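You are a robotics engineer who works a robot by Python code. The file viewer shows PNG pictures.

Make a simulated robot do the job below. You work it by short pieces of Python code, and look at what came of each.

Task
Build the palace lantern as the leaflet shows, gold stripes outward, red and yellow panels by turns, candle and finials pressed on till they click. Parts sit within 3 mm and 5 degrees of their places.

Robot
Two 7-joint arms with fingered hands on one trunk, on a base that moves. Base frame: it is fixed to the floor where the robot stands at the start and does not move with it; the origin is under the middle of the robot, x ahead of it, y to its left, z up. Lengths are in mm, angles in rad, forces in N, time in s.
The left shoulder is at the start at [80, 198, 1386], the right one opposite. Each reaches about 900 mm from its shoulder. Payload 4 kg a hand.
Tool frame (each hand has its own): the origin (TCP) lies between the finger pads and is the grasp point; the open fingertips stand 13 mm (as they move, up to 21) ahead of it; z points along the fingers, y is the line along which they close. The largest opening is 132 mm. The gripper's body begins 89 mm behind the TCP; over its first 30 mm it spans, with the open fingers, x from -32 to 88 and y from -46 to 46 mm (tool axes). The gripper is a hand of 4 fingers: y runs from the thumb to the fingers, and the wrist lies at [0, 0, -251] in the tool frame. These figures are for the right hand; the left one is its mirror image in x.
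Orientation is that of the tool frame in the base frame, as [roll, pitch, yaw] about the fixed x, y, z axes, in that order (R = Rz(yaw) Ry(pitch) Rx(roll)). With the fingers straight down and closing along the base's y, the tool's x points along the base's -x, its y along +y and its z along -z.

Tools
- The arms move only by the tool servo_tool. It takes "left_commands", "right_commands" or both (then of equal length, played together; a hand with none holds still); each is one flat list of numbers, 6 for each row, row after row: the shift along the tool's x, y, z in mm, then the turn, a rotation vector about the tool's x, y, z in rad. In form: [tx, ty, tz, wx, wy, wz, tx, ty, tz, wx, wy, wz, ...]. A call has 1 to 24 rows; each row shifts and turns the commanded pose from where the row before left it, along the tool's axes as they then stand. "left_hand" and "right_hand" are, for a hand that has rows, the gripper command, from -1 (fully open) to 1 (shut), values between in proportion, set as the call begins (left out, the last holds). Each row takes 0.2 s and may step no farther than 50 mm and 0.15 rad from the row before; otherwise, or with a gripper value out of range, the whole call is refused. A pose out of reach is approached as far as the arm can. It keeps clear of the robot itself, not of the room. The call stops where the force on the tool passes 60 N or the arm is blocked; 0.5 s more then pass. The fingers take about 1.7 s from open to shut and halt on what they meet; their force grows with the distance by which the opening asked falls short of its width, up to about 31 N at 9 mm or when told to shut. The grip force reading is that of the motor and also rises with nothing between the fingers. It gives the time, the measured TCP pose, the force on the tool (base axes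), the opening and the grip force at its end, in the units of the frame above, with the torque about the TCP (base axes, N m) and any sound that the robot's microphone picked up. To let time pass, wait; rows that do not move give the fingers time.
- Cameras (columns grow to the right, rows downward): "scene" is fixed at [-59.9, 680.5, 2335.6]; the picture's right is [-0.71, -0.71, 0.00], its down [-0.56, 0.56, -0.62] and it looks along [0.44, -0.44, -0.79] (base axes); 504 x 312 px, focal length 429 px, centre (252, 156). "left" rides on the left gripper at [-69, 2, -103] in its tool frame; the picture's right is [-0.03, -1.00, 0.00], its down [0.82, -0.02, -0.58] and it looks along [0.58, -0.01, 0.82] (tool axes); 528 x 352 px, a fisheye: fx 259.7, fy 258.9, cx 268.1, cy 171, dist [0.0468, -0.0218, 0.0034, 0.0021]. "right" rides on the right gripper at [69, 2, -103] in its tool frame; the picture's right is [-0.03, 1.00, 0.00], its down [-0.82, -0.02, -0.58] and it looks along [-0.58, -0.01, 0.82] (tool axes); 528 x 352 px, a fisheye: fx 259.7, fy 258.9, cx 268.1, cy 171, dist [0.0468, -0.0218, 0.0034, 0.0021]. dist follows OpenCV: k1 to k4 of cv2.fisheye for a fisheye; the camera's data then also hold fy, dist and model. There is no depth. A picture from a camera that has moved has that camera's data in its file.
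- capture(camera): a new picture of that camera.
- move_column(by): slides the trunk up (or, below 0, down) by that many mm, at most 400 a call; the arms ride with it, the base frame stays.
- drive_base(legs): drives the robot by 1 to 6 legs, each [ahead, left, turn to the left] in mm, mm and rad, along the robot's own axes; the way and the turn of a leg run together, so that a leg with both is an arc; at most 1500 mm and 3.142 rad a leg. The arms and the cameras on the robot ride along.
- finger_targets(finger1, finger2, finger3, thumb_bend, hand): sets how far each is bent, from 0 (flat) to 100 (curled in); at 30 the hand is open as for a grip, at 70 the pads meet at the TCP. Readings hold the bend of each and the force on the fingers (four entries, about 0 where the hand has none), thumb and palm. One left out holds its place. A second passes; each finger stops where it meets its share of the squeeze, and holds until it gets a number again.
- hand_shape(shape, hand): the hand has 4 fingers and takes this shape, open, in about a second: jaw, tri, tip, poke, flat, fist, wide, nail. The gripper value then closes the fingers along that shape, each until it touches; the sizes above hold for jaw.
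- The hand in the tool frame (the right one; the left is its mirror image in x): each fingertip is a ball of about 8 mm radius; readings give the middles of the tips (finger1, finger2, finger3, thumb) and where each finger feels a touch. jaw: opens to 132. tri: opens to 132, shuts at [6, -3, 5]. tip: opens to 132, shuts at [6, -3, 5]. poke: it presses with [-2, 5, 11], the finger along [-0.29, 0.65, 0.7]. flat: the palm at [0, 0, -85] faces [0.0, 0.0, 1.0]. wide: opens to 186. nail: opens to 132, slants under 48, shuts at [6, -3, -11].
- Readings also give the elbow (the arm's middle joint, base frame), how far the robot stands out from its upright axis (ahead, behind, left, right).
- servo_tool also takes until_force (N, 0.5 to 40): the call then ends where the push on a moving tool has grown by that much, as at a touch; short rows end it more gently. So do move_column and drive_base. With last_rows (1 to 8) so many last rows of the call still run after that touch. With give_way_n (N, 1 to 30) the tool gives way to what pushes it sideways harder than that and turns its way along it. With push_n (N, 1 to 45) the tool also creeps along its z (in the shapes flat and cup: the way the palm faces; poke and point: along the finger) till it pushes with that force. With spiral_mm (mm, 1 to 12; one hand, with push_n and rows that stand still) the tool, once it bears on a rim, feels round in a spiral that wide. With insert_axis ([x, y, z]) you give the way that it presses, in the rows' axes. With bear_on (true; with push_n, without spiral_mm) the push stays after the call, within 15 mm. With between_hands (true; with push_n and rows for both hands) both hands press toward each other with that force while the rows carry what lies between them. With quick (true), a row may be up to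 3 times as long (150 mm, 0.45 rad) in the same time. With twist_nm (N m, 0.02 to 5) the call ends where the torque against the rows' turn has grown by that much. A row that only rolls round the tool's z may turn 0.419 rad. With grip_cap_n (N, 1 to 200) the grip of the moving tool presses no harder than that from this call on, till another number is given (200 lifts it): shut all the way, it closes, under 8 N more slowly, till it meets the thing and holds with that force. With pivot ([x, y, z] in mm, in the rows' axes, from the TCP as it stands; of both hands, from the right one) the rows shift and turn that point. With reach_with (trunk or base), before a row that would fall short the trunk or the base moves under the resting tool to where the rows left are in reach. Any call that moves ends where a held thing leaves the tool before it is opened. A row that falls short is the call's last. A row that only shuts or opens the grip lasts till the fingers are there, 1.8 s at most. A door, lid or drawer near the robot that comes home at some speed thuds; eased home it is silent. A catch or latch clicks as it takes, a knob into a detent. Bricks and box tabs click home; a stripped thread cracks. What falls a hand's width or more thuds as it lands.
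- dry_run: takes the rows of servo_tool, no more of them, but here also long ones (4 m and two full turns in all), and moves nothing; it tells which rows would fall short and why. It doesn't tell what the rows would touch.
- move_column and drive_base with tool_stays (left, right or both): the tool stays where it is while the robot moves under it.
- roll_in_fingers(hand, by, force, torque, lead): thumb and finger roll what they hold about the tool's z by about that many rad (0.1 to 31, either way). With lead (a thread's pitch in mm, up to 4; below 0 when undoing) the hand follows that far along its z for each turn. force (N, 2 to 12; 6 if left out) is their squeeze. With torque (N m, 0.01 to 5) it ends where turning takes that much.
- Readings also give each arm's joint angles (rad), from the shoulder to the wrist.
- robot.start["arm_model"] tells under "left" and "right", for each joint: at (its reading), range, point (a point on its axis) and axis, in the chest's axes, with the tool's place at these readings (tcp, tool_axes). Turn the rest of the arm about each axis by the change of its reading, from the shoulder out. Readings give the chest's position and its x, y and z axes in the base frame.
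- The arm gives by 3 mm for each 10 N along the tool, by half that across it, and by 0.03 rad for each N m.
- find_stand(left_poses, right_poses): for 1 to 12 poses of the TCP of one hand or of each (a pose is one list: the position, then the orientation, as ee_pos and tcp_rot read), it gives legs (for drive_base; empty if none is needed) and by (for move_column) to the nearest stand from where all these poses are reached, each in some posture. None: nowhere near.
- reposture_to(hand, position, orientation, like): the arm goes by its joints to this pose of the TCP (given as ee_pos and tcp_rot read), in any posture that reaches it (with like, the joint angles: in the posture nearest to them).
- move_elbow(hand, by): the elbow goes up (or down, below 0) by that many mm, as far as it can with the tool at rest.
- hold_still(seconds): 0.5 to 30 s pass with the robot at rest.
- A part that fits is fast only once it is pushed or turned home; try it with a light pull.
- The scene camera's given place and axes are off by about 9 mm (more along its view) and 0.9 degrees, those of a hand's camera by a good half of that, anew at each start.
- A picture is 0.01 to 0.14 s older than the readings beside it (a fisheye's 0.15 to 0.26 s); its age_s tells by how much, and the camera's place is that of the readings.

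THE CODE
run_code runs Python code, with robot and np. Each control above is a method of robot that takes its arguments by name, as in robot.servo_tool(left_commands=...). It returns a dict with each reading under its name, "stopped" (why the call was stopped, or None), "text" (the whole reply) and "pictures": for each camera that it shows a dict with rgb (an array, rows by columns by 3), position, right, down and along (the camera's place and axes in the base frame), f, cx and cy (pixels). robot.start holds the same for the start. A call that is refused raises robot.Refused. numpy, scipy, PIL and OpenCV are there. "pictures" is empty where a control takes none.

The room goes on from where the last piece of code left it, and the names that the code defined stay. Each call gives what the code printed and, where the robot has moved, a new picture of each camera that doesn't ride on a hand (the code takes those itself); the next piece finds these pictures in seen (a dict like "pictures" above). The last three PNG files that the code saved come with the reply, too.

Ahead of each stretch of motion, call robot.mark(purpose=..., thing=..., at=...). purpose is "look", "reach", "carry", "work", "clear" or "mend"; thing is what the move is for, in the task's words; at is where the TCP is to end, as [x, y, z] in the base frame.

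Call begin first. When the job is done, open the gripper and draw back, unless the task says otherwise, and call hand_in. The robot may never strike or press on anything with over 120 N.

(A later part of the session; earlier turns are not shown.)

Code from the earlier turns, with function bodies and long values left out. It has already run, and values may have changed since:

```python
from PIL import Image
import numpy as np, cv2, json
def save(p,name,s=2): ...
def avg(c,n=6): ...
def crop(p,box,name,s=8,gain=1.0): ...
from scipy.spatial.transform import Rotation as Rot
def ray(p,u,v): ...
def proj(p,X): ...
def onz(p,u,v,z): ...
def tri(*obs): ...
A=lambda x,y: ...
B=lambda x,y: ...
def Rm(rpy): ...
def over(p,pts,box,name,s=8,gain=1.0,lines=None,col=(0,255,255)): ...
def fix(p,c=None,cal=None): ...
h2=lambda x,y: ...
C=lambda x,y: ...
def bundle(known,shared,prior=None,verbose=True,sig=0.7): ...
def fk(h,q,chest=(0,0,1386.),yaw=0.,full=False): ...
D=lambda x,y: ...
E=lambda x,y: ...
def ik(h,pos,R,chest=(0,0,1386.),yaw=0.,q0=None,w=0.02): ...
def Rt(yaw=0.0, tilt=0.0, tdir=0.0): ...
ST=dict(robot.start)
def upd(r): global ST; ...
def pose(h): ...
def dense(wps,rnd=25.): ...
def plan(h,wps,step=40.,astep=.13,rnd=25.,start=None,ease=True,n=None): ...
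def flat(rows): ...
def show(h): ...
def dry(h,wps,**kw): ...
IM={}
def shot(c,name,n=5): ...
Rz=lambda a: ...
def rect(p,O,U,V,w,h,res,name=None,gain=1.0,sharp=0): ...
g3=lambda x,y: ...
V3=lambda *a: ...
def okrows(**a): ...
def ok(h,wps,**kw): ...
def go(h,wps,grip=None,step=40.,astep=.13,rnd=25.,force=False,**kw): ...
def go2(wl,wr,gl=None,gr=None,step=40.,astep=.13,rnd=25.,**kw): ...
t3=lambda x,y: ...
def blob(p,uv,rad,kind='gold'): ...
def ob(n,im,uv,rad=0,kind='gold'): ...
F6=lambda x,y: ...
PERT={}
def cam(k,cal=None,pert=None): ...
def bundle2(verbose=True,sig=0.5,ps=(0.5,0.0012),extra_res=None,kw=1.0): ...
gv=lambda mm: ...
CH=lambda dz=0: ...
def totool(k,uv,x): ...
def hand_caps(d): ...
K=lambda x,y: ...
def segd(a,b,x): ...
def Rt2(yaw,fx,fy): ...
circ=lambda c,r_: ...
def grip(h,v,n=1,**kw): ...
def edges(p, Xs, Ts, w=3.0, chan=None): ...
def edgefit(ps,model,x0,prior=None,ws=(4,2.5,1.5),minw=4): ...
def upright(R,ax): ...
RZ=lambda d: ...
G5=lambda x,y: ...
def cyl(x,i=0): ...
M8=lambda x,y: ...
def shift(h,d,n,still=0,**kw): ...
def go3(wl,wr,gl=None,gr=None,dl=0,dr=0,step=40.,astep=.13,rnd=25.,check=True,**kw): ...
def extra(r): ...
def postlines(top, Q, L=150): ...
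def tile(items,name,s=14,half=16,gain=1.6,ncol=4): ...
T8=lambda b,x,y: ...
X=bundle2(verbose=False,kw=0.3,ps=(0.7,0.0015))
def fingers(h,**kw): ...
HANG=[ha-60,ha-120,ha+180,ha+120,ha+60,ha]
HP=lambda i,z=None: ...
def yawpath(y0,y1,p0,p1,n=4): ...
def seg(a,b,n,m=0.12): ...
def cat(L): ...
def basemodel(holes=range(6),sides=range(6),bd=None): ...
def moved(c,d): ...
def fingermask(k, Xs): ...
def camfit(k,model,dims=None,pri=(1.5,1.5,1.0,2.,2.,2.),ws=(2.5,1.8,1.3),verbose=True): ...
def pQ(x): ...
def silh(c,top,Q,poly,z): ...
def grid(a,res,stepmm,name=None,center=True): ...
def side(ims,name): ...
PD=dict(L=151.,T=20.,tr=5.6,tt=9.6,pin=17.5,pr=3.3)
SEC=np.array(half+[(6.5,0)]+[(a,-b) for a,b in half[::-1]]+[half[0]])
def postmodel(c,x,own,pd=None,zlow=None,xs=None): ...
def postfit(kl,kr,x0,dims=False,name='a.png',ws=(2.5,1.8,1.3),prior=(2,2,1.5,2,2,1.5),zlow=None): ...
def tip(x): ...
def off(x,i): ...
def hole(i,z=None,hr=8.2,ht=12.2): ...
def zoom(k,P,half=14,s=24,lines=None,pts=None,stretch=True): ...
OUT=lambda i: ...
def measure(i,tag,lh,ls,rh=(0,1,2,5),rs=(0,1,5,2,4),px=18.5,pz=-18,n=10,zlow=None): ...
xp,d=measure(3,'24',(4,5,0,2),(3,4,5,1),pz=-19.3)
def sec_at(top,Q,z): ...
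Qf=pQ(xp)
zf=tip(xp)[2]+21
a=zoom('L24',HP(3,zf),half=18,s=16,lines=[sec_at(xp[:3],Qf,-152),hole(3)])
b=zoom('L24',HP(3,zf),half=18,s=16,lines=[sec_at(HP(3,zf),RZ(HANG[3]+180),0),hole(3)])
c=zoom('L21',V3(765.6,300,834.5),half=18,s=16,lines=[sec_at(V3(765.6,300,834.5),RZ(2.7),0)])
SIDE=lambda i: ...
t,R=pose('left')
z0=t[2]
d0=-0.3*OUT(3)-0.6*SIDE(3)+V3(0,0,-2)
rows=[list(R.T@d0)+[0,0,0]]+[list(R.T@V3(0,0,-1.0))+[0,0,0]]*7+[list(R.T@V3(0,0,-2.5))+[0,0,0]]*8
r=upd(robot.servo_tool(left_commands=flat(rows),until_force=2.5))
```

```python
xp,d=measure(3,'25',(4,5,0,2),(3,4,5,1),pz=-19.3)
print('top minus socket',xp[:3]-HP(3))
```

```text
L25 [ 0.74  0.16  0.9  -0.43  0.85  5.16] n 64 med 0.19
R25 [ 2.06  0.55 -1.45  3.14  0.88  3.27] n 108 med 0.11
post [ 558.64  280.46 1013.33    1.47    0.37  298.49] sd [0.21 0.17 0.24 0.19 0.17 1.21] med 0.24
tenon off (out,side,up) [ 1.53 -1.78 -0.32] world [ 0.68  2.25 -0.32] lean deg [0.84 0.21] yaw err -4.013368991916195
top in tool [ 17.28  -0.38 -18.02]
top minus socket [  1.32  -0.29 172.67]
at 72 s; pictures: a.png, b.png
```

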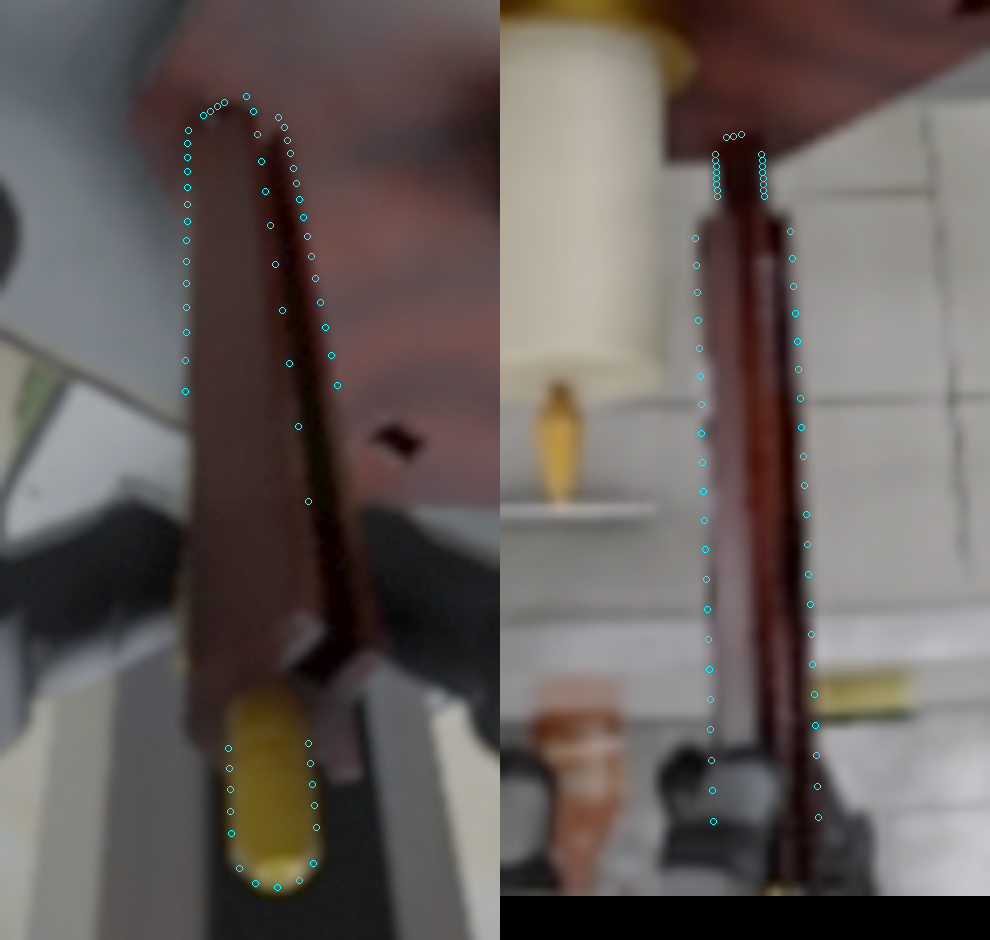

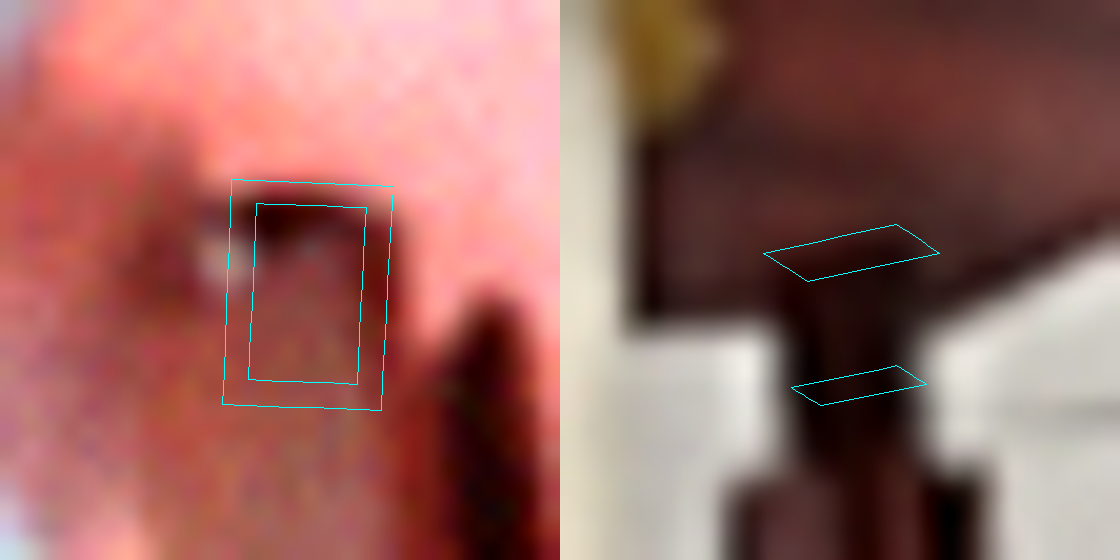

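```python
robot.mark(purpose='work',thing='post',at=[573,291,973])
z0=pose('left')[0][2]
r=shift('left',(-0.8,0.3,-28),14,until_force=10)
print('went',z0-pose('left')[0][2],r.get('left_touch'),ST['left_finger forces'])
L26=shot('left','L26',6); R26=shot('right','R26',6)
side([over(cam('L26'),None,(220,20,340,260),None,4,1.7),over(cam('R26'),None,(255,190,335,310),None,8,1.3)],'a.png')
```

```text
left pos [572.2 290.7 970.9] rot [-3.14, -0.002, -2.569] F [0.0, 0.7, 9.9] T [-0.12, 0.14, 0.02] open 56.4 grip 12.9 q [0.379, -0.559, 1.196, 1.251, 2.218, 2.423, -2.386] chest z 1416.9 t 75.2
went 23.399999999999977 [None, [18.1, 7.6, 2.5], [18.2, -7.7, 2.6], None] [0.1, 12.4, 13.6, 0.0, 0.1, 0.1]
at 75 s; pictures: scene, a.png
```

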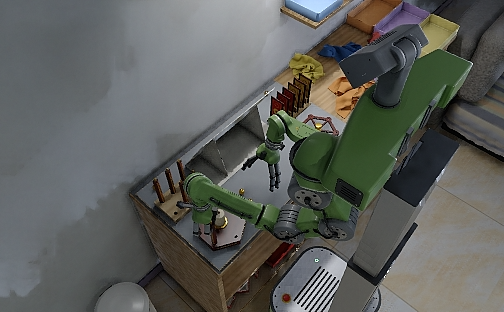

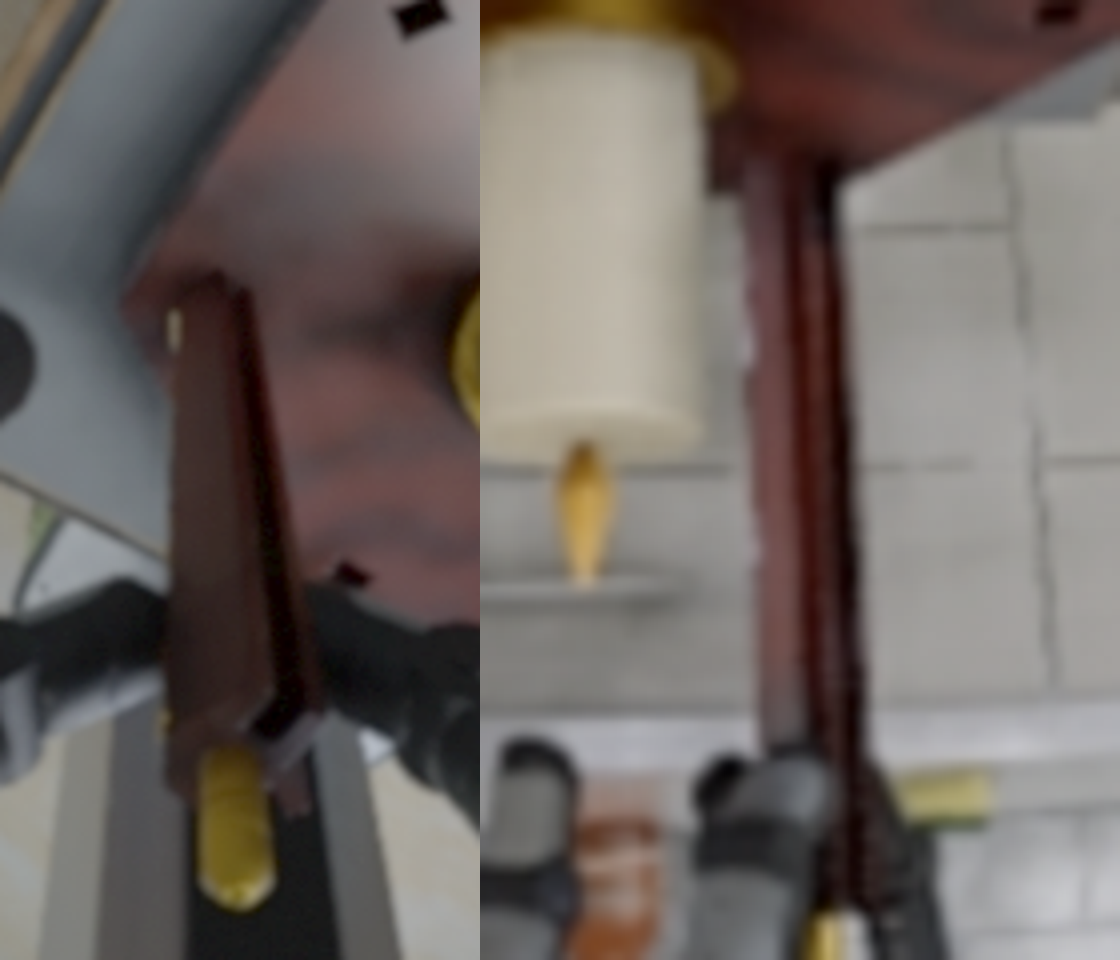

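```python
xp,d=measure(3,'26',(4,5,2),(3,4,5,1),pz=-21,zlow=1)
print('top minus socket',xp[:3]-HP(3))
zoom('R26',HP(3,848),half=18,s=24,lines=[sec_at(HP(3),RZ(HANG[3]+180),0)]).save('b.png')
```

```text
L26 [  0.24   3.06  -0.12 -10.27  -0.25   3.73] n 43 med 0.16
R26 [ 1.55  0.62 -0.8   4.25  0.21  6.97] n 108 med 0.12
post [558.18 282.86 992.37  -1.22   0.83 303.8 ] sd [0.34 0.27 0.39 0.27 0.32 1.34] med 0.26
tenon off (out,side,up) [  0.32   0.49 -21.27] world [ -0.58   0.01 -21.27] lean deg [-0.7   0.48] yaw err 1.2981307656504555
top in tool [ 17.94  -1.47 -21.55]
top minus socket [  0.86   2.11 151.71]
at 75 s; pictures: a.png, b.png
```

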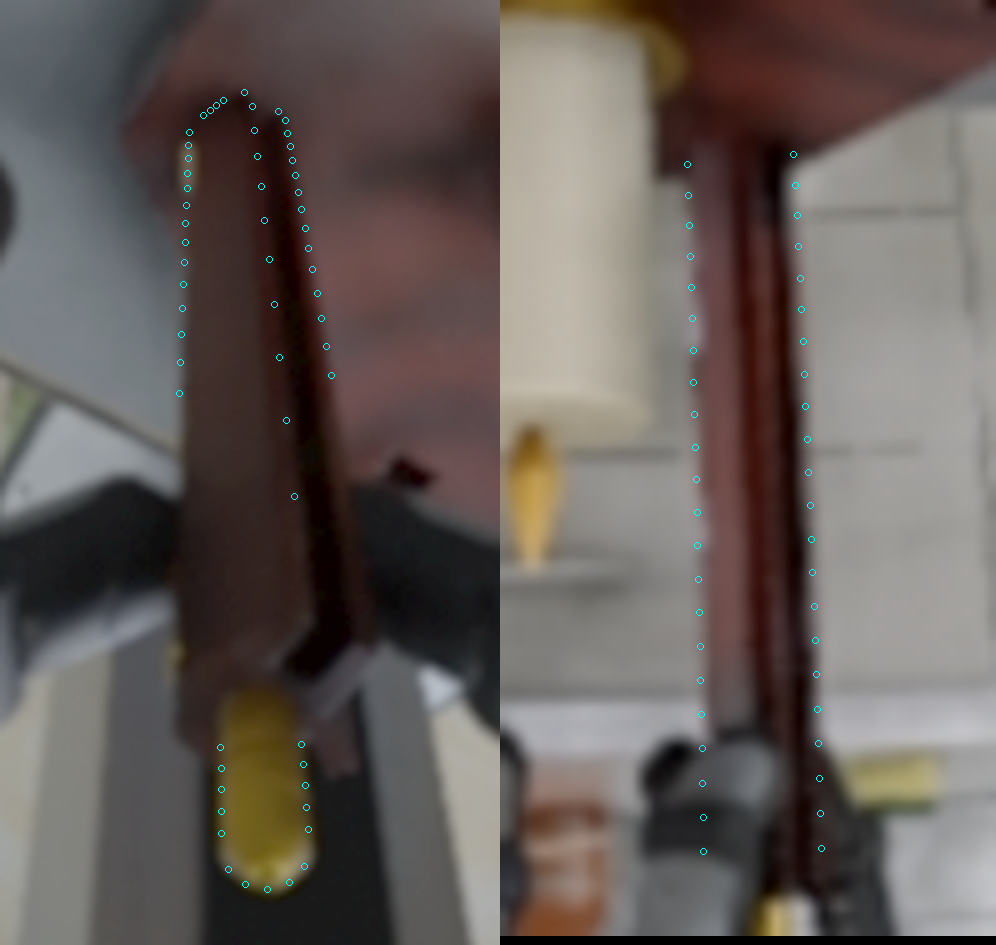

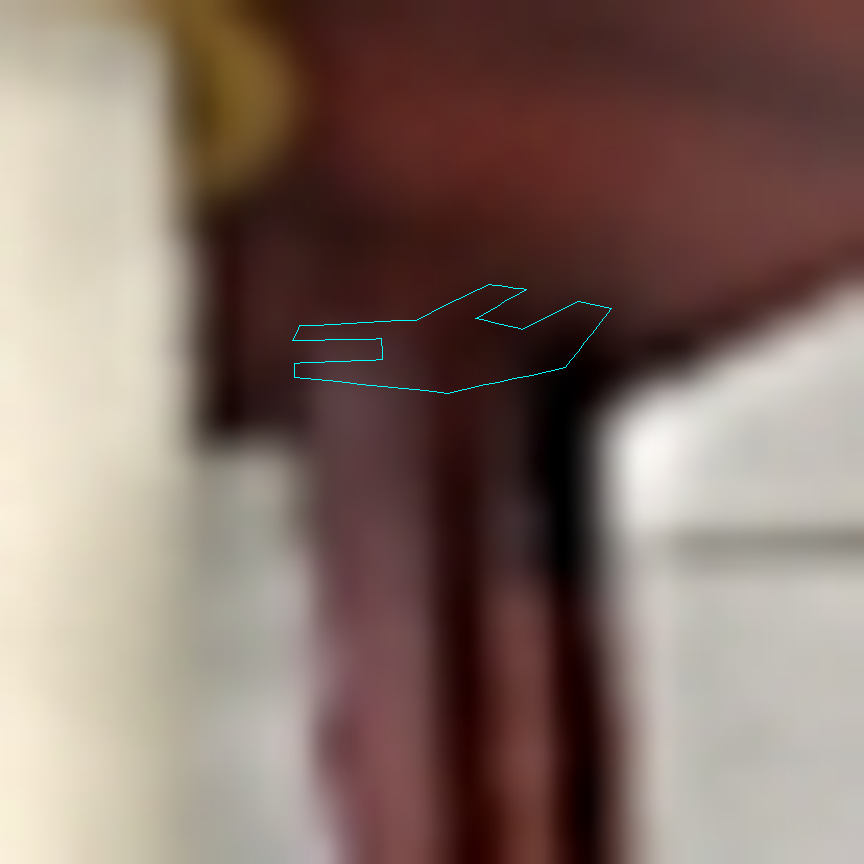

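```python
RACK={n:V3(X['pin'+n][0],X['pin'+n][1],988.6) for n in 'ABCDEF'}; print(RACK)
def release_post(h='left',op=46):
    t,R=pose(h); up=lambda d:list(R.T@V3(0,0,d))+[0,0,0]
    r=upd(robot.servo_tool(**{h+'_commands':flat([up(2),up(2),up(0),up(0)]),h+'_hand':gv(op)})); extra(r); print('released',ST[h+'_opening'],ST[h+'_force'])
def reach_post(n,yaw,px,via=[],y0=None):
    t,R=pose('left'); Rg=Rt(yaw); g=V3(RACK[n][0],RACK[n][1],967)-Rg@V3(px,0,5)
    robot.mark(purpose='reach',thing='post',at=[float(v) for v in g])
    w=[(V3(t[0],t[1],1050),R)]+via+[(V3(g[0],g[1],1050),Rg),(g,Rg)]
    return go('left',w,step=34,astep=.14,rnd=16)
def check_post(n,tag,px):
    k='L'+tag; shot('left',k,8); t,R=pose('left')
    x=postfit(k,None,[*RACK[n],0,0,2.7],name='a.png',ws=(6,4,2.5,1.8,1.3),prior=(3,3,.3,.5,.5,.5))
    d=R.T@(x[:3]-t); print('top in tool',d); return d
robot.mark(purpose='clear',thing='post',at=[572,291,1050])
release_post()
r=reach_post('E',92.7,-18)
d=check_post('E','27',-18)
R27=shot('right','R27',6); crop(R27,(180,120,380,330),'b.png',4,1.2)
```

```text
{'A': array([844.89, 304.73, 988.6 ]), 'B': array([847.93, 245.52, 988.6 ]), 'C': array([851.71, 184.82, 988.6 ]), 'D': array([765.66, 300.  , 988.6 ]), 'E': array([768.36, 241.37, 988.6 ]), 'F': array([770.85, 180.85, 988.6 ])}
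{'left_mean force': [0.1, -0.48, -0.17], 'right_mean force': [0.35, 0.13, -0.24]} []
released 35.4 [0.0, 0.2, -1.6]
left pos [768.2 224.6 976.2] rot [-3.138, -0.006, -1.528] F [0.3, 0.4, 2.8] T [-0.04, 0.02, 0.0] open 34.2 grip 0.1 q [0.089, 0.286, 0.634, 0.904, 2.311, 2.293, -0.963] chest z 1421.0 t 79.9
 err [-1.    1.21  4.2 ] [-0.33 -0.22 -0.25]
post [767.5  243.45 988.55   4.3    3.15   2.48] sd [0.08 0.23 0.31 0.35 0.12 0.65] med 0.18
top in tool [-18.79  -0.15 -12.46]
at 84 s; pictures: scene, a.png, b.png
```

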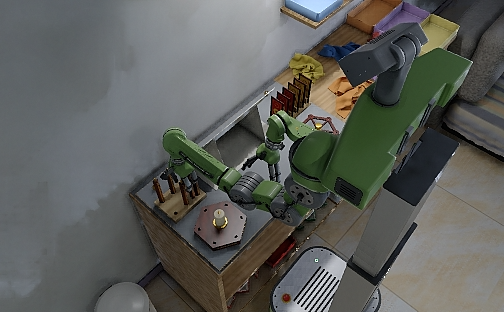

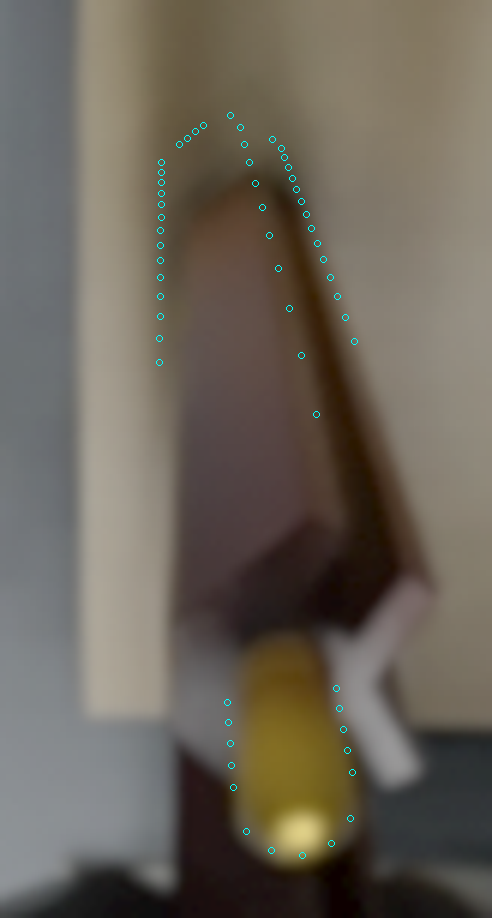

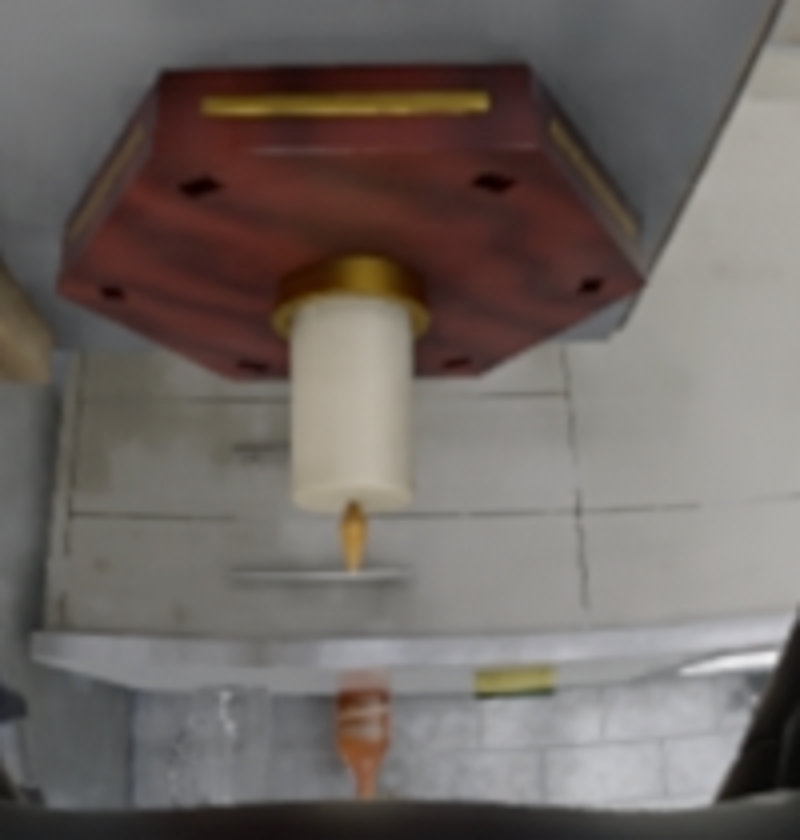

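```python
print(ST['left_fingertips'],ST['left_finger forces'],r.get('left_touch'),ST['left_bend'])
crop(IM['L27'],(0,0,528,352),'a.png',3,1.7)
S27=shot('scene','S27'); crop(S27,(135,130,265,265),'b.png',8,1.3)
crop(R27,(100,130,280,330),'c.png',5,1.5)
```

```text
[[-18.0, 30.9, 5.7], [17.8, 12.6, 3.3], [18.2, -12.8, 2.5], [-18.8, -31.1, 5.9]] [0.0, 4.8, 5.4, 0.0, 0.1, 0.1] [None, [19.7, 8.6, 3.1], [17.6, -7.9, 2.5], None] [56.0, 68.0, 68.0, 57.0]
at 87 s; pictures: a.png, b.png, c.png
```

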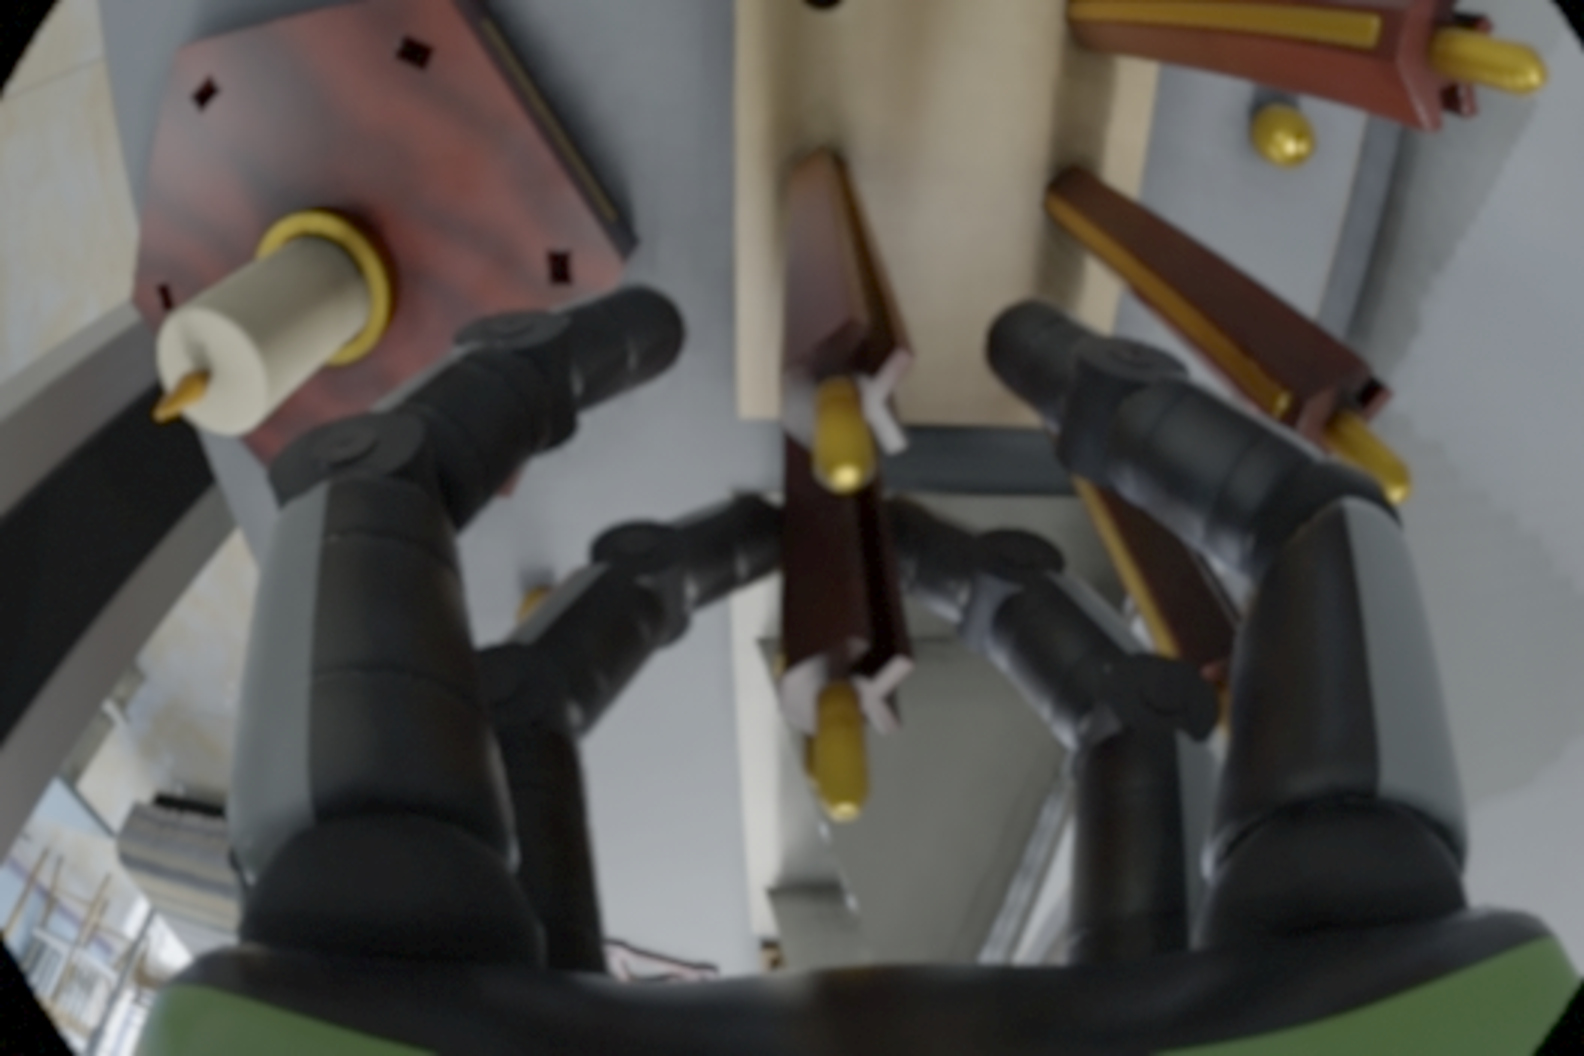

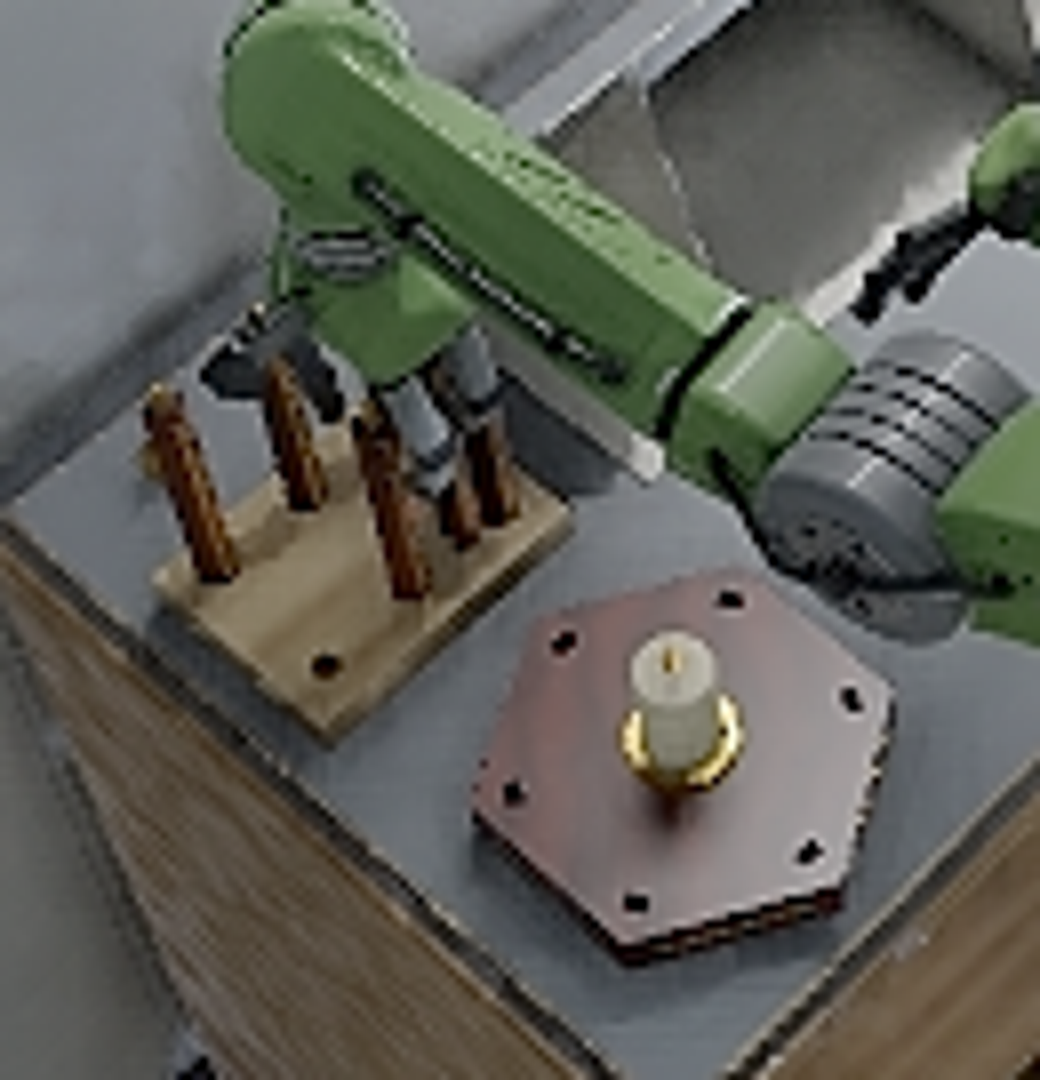

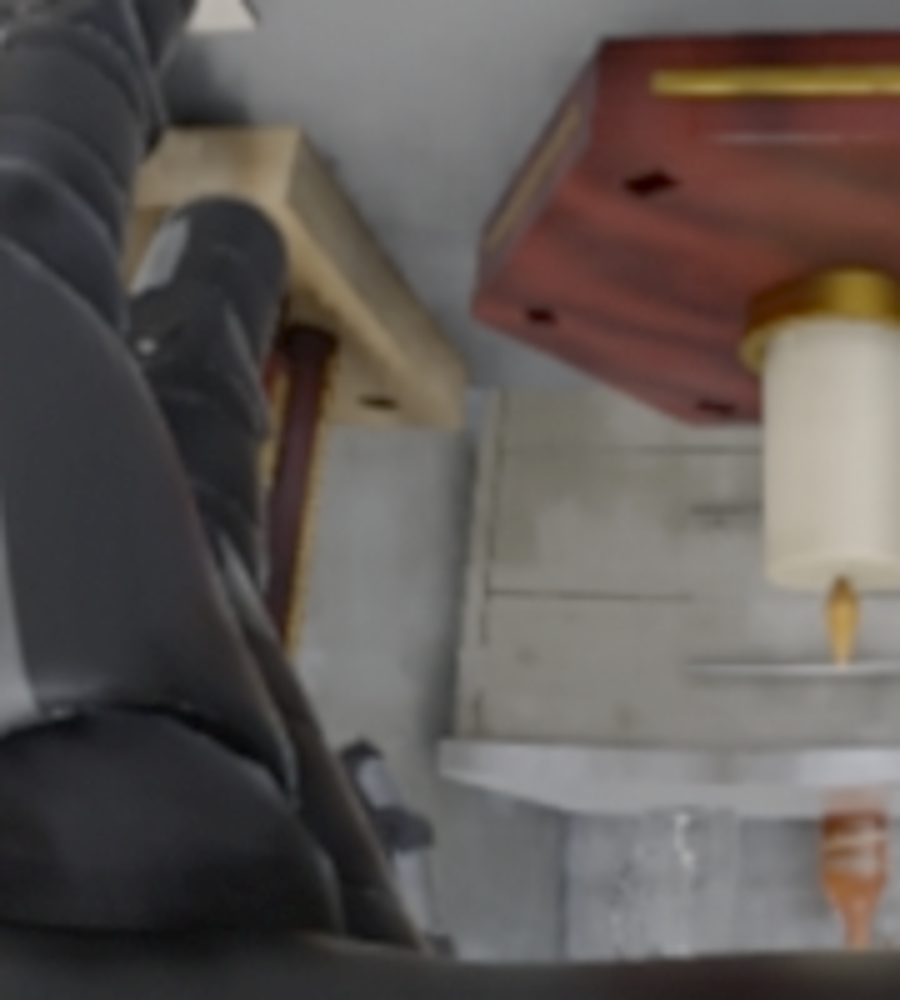

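```python
robot.mark(purpose='mend',thing='post',at=[573,291,995])
r=fingers('left',finger2=80,finger3=80)
t,R=pose('left'); Rh=Rt(HANG[3]-90); tgt=HP(3,990)-Rh@V3(18,0,5)
wl=[(t+V3(0,1.5,62),R),(V3(715,240,1038),Rt(85)),(V3(640,305,1015),Rt(55)),(tgt,Rh)]
r=go('left',wl,step=30,rnd=14)
print(ST['left_finger forces'],r.get('left_touch'))
L28=shot('left','L28',8); R28=shot('right','R28',8)
side([over(cam('L28'),None,(200,0,360,320),None,3,1.7),over(cam('R28'),None,(245,180,345,320),None,7,1.3)],'a.png')
S28=shot('scene','S28'); crop(S28,(135,130,265,265),'b.png',6,1.3)
```

```text
{'left_mean force': [0.24, 0.16, 2.49], 'right_mean force': [-0.09, -0.03, 0.28]} []
left pos [768.7 224.9 974.7] rot [-3.138, -0.006, -1.53] F [-0.8, -0.5, 2.1] T [-0.02, -0.02, -0.05] open 46.9 grip 11.7 q [0.091, 0.286, 0.63, 0.904, 2.314, 2.29, -0.962] chest z 1420.9 t 88.4
 tips [[-18.0, 30.9, 5.7], [17.7, 11.9, 2.5], [17.8, -12.7, 3.4], [-18.8, -31.1, 5.9]] [None, [19.0, 7.8, 3.3], [17.7, -8.1, 3.0], None] [0.0, 11.0, 12.0, 0.1, 0.0, 0.0] [56.0, 68.0, 68.0, 57.0]
left pos [574.3 288.6 993.3] rot [3.14, 0.004, -2.572] F [0.5, 1.2, -0.6] T [-0.03, 0.0, 0.0] open 46.8 grip 10.8 q [0.367, -0.656, 1.401, 1.154, 2.21, 2.426, -2.377] chest z 1414.6 t 91.3
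 err [ 1.8  -1.83 -1.7 ] [ 0.2  -0.14  0.13]
[0.0, 10.1, 11.3, 0.0, 0.0, 0.0] [None, [17.4, 6.9, 3.0], [18.8, -7.9, 3.0], None]
at 91 s; pictures: scene, a.png, b.png
```

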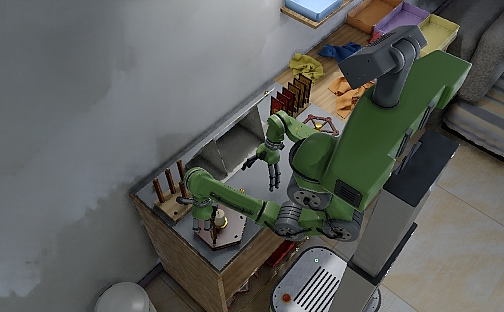

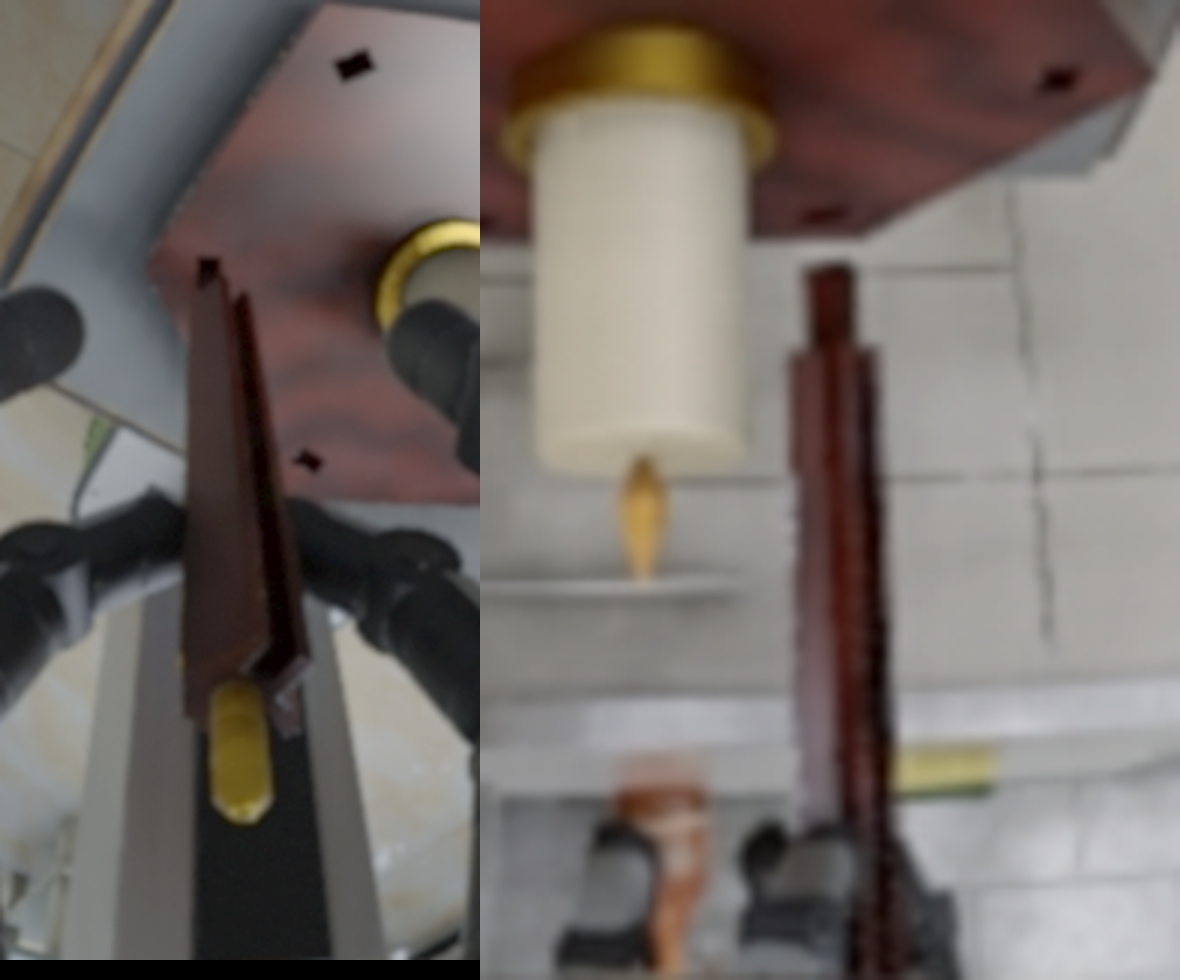

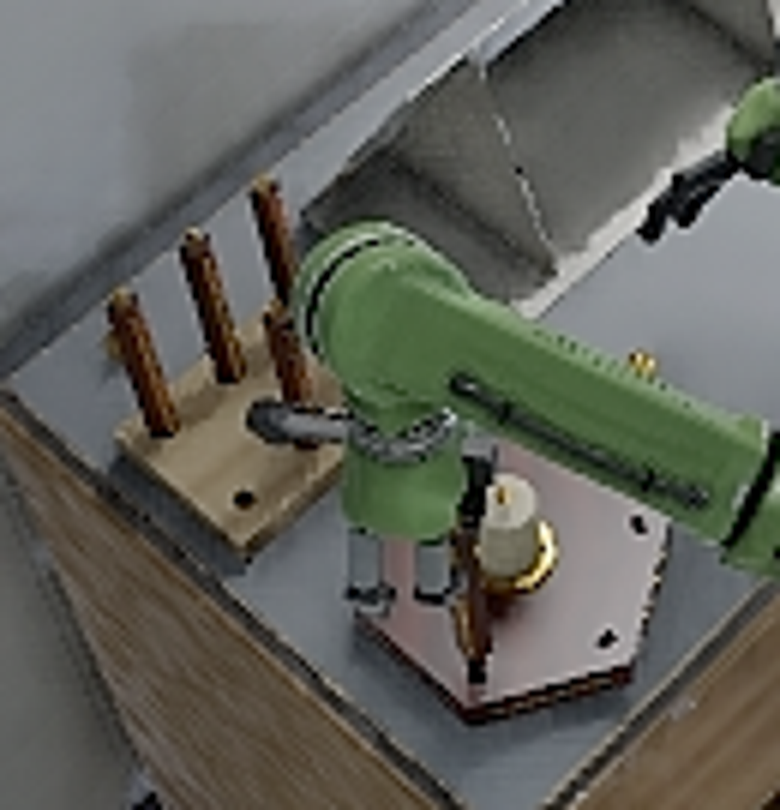

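```python
def pm2(c,x,own,xs,ten=True):
    top=V3(*x[:3]); Q=pQ([0,0,0,x[3],x[4],xs[5]]); L=PD['L']; P=lambda s,z:top+Q@V3(s[0],s[1],z); out=[]
    top0=V3(*xs[:3]); Q0=pQ(xs); v=top0-76*Q0[:,2]-c['position']; e=np.cross(v,Q0[:,2]); e/=np.linalg.norm(e)
    b=x[5] if own else x[6]
    for s,sg in zip(silh(c,top0,Q0,SEC[:-1],-L/2),(1,-1)):
        P_,T_=seg(P(s,-L+4),P(s,-55 if own else -45),18 if own else 20,.0); out.append((P_+sg*b*e,T_))
    if own:
        pc=P((0,0),PD['pin']); v=pc-c['position']; v/=np.linalg.norm(v); e1=np.cross(v,Q[:,2]); e1/=np.linalg.norm(e1); e2=np.cross(e1,v)
        for sg in(1,-1): out.append(seg(P((0,0),6)+sg*PD['pr']*e1,pc+sg*PD['pr']*e1,5))
        a=np.radians([30,60,90,120,150]); out.append((pc+PD['pr']*(np.cos(a)[:,None]*e1+np.sin(a)[:,None]*e2),-np.sin(a)[:,None]*e1+np.cos(a)[:,None]*e2))
    elif ten:
        tn=np.array([(sx*PD['tr']/2,sy*PD['tt']/2) for sx,sy in((1,1),(-1,1),(-1,-1),(1,-1))])
        for s,sg in zip(silh(c,top0,Q0,tn,-L),(1,-1)):
            P_,T_=seg(P(s,-L-PD['T']+3),P(s,-L-5),8,0); out.append((P_+sg*x[7]*e,T_))
    return cat(out)
def pfit2(kl,kr,i,px,pz,ten=True,name=None,yo=0.):
    s_=IM[kl]['st']; t=np.array(s_['left_ee_pos'])+PERT[kl][:3]; R=Rot.from_rotvec(PERT[kl][3:]).as_matrix()@Rm(s_['left_tcp_rot'])
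    yw=np.degrees(np.arctan2(R[1,1],R[0,1])); yw=min((yw,yw+180),key=lambda a:abs((a-HANG[i])%360-180))+yo
    xs=np.array([*(t+R@V3(px,-0.3,pz)),0,0,yw]); cs=[cam(kl),cam(kr)]; x0=np.array([*xs[:5],0,.3,.3])
    vis=[(lambda uv:(uv[:,1]<312)&(uv[:,1]>3))(proj(c,pm2(c,x0,j==0,xs,ten)[0])) for j,c in enumerate(cs)]
    model=lambda x,j:tuple(a[vis[j]] for a in pm2(cs[j],x,j==0,xs,ten))
    x,sd,m=edgefit(cs,model,x0,np.array([1.2,1.2,3,3,3,.4,.5,.5]),ws=(5,3.5,2.5,1.8,1.4))
    xf=np.array([*x[:5],yw]); print(kl,'bias',x[5:],'med',round(m,2),'top in tool',R.T@(x[:3]-t)); d=off(xf,i)
    if name:
        ims=[]
        for j,c in enumerate(cs):
            P=model(x,j)[0]; uv=proj(c,P); u0=int(uv[:,0].mean()); v0=int(uv[:,1].min())-22; H=int(np.ptp(uv[:,1]))+34; s=max(3,int(900/H))
            ims.append(over(c,P,(u0-int(200/s),v0,u0+int(200/s),v0+H),None,s,1.7 if j==0 else 1.3))
        z=tip(xf)[2]; zs=[zoom(kl,HP(i,z+21),half=16,s=14,lines=[sec_at(HP(i,z+21),RZ(HANG[i]+180),0),hole(i)]),zoom(kr,HP(i,z+5),half=16,s=14,lines=[hole(i),hole(i,z+12,5.6,9.6)])]
        zz=Image.new('RGB',(448,896)); zz.paste(zs[0],(0,0)); zz.paste(zs[1],(0,448)); side(ims+[zz],name)
    return xf,d
camfit('L28',lambda d:basemodel(holes=(4,5,0,2),sides=(3,4,5,1))); camfit('R28',lambda d:basemodel(holes=(0,1,2,5),sides=(0,1,5,2,4)))
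for tg,pz in(('22',-17),('23',-19),('24',-19),('25',-19),('26',-21)): pfit2('L'+tg,'R'+tg,3,18.3,pz,ten=tg!='26')
xp,d=pfit2('L28','R28',3,18.3,-33,name='a.png')
```

```text
L28 [ 0.44  0.36  0.19 -0.31  4.65 12.56] n 64 med 0.22
R28 [ 1.2   1.37 -0.43  2.5  -0.13  6.27] n 108 med 0.14
L22 bias [0.22 0.22 0.17] med 0.14 top in tool [ 17.76   0.1  -16.85]
tenon off (out,side,up) [ 0.18 -0.38 15.88] world [ 0.22  0.36 15.88] lean deg [0.22 0.32] yaw err 0.302075881447081
L23 bias [ 0.32  0.39 -0.46] med 0.15 top in tool [ 18.12  -1.28 -18.94]
tenon off (out,side,up) [ 0.5  -0.69 -1.12] world [ 0.31  0.79 -1.12] lean deg [0.95 1.07] yaw err 0.40271681523989855
L24 bias [ 0.3   0.32 -0.11] med 0.13 top in tool [ 16.59  -0.09 -18.16]
tenon off (out,side,up) [1.92 0.34 4.54] world [-1.32  1.44  4.54] lean deg [0.18 1.11] yaw err 0.5473032870983161
L25 bias [ 0.28  0.39 -0.49] med 0.1 top in tool [ 17.51  -0.38 -17.93]
tenon off (out,side,up) [ 0.53 -0.84 -0.4 ] world [ 0.43  0.9  -0.4 ] lean deg [0.46 0.25] yaw err 0.31445735306573397
L26 bias [0.19 0.72 0.3 ] med 0.12 top in tool [ 18.49  -1.59 -21.01]
tenon off (out,side,up) [  0.31  -0.16 -21.7 ] world [ -0.03   0.34 -21.7 ] lean deg [-0.51  0.18] yaw err 0.5192163493817361
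L28 bias [ 0.24  0.72 -0.24] med 0.13 top in tool [ 19.71  -1.2  -34.38]
tenon off (out,side,up) [-1.56  1.34 14.23] world [-0.29 -2.04 14.23] lean deg [0.57 0.66] yaw err 0.8508275140868591
at 91 s; pictures: a.png
```

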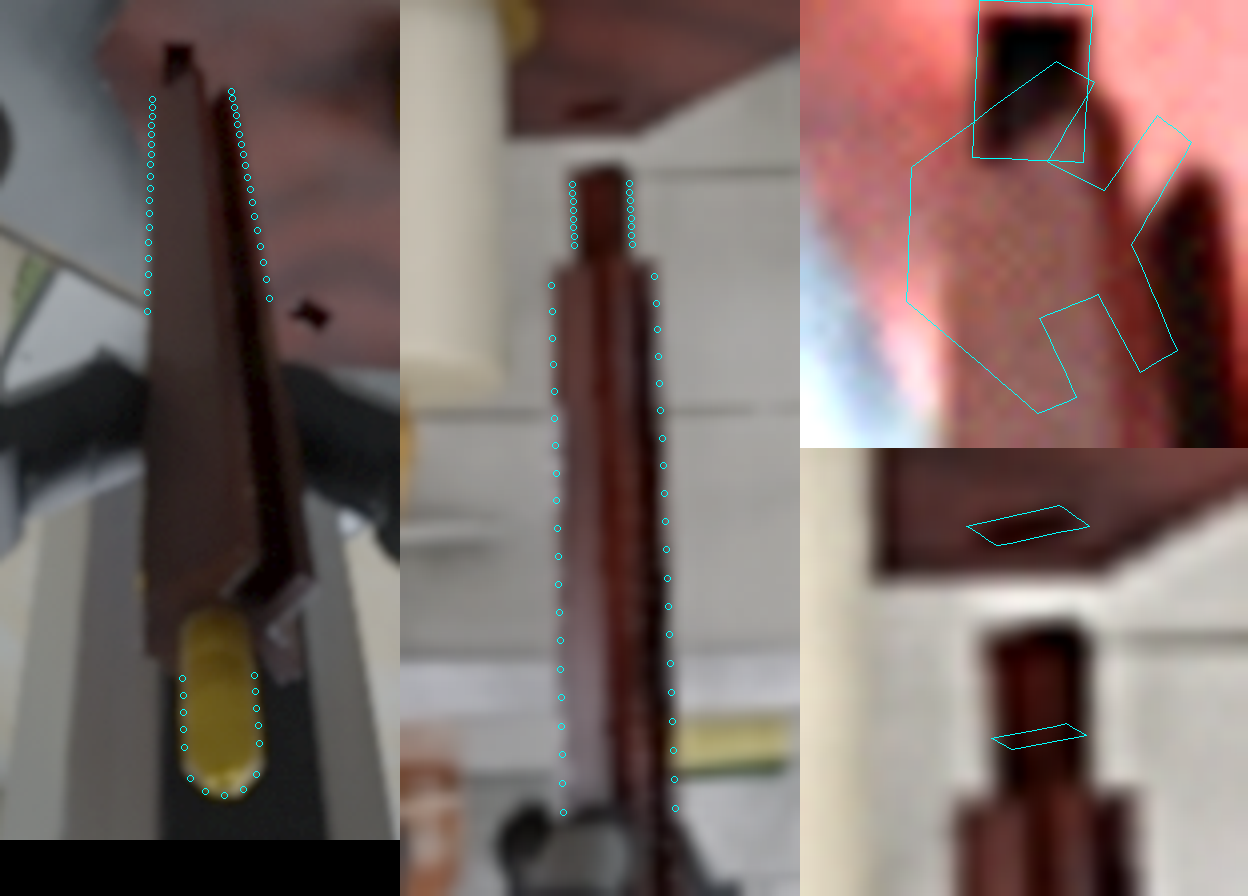

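```python
def insert(i,x,bias=(0.4,-0.4),F=10.5):
    t,R=pose('left'); d=tip(x)-(HP(i)+bias[0]*OUT(i)+bias[1]*SIDE(i)); h=d[2]
    V=lambda v:list(R.T@np.array(v,float))+[0,0,0]
    # take the lean out about the tenon's tip
    w=-V3(x[3],x[4],0)/100; tp=tip(x)-t; dl=np.cross(w,-tp)
    rows=[list(R.T@(V3(-d[0],-d[1],-(h-5)/2)+dl))+list(R.T@w),V((0,0,-(h-5)/2))]+[V((0,0,-1.75))]*4+[V((0,0,-2.5))]*11
    z0=t[2]; r=upd(robot.servo_tool(left_commands=flat(rows),until_force=F)); extra(r); show('left')
    print('tenon depth about',z0-pose('left')[0][2]-h,r.get('left_touch'),ST['left_finger forces']); return r
robot.mark(purpose='work',thing='post',at=[573,291,957])
r=insert(3,xp)
shot('left','L29',8); shot('right','R29',8)
camfit('L29',lambda d:basemodel(holes=(4,5,2),sides=(3,4,5,1))); camfit('R29',lambda d:basemodel(holes=(0,1,2,5),sides=(0,1,5,2,4)))
xp,d=pfit2('L29','R29',3,18.5,-36,ten=False,name='a.png')
```

```text
STOPPED: stopped in row 17 (left hand): the force on the tool changed by as much as was asked; the commanded pose now lies on the row's line, as far along as the tool got
{'stopped in row 17 (left hand)': "the force on the tool changed by as much as was asked; the commanded pose now lies on the row's line, as far along as the tool got"} []
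left pos [571.4 291.3 956.1] rot [-3.132, 0.004, -2.573] F [0.6, -0.3, -0.8] T [-0.04, -0.05, 0.0] open 46.8 grip 10.0 q [0.386, -0.613, 1.265, 1.175, 2.307, 2.299, -2.306] chest z 1414.4 t 95.3
tenon depth about 22.970083132979767 [None, [17.8, 8.4, 1.9], [17.4, -6.6, 2.7], None] [0.0, 8.6, 10.4, 0.1, 0.0, 0.1]
L29 [-1.15  0.7   0.39 -0.53  0.69  7.26] n 38 med 0.14
R29 [ 2.03  0.83 -1.57  4.95  0.28  7.2 ] n 108 med 0.13
L29 bias [0.15 0.79 0.3 ] med 0.12 top in tool [ 16.65   0.18 -37.25]
tenon off (out,side,up) [  0.74  -0.47 -19.96] world [  0.     0.88 -19.96] lean deg [-0.56 -0.47] yaw err 0.48870044030167037
at 95 s; pictures: scene, a.png
```

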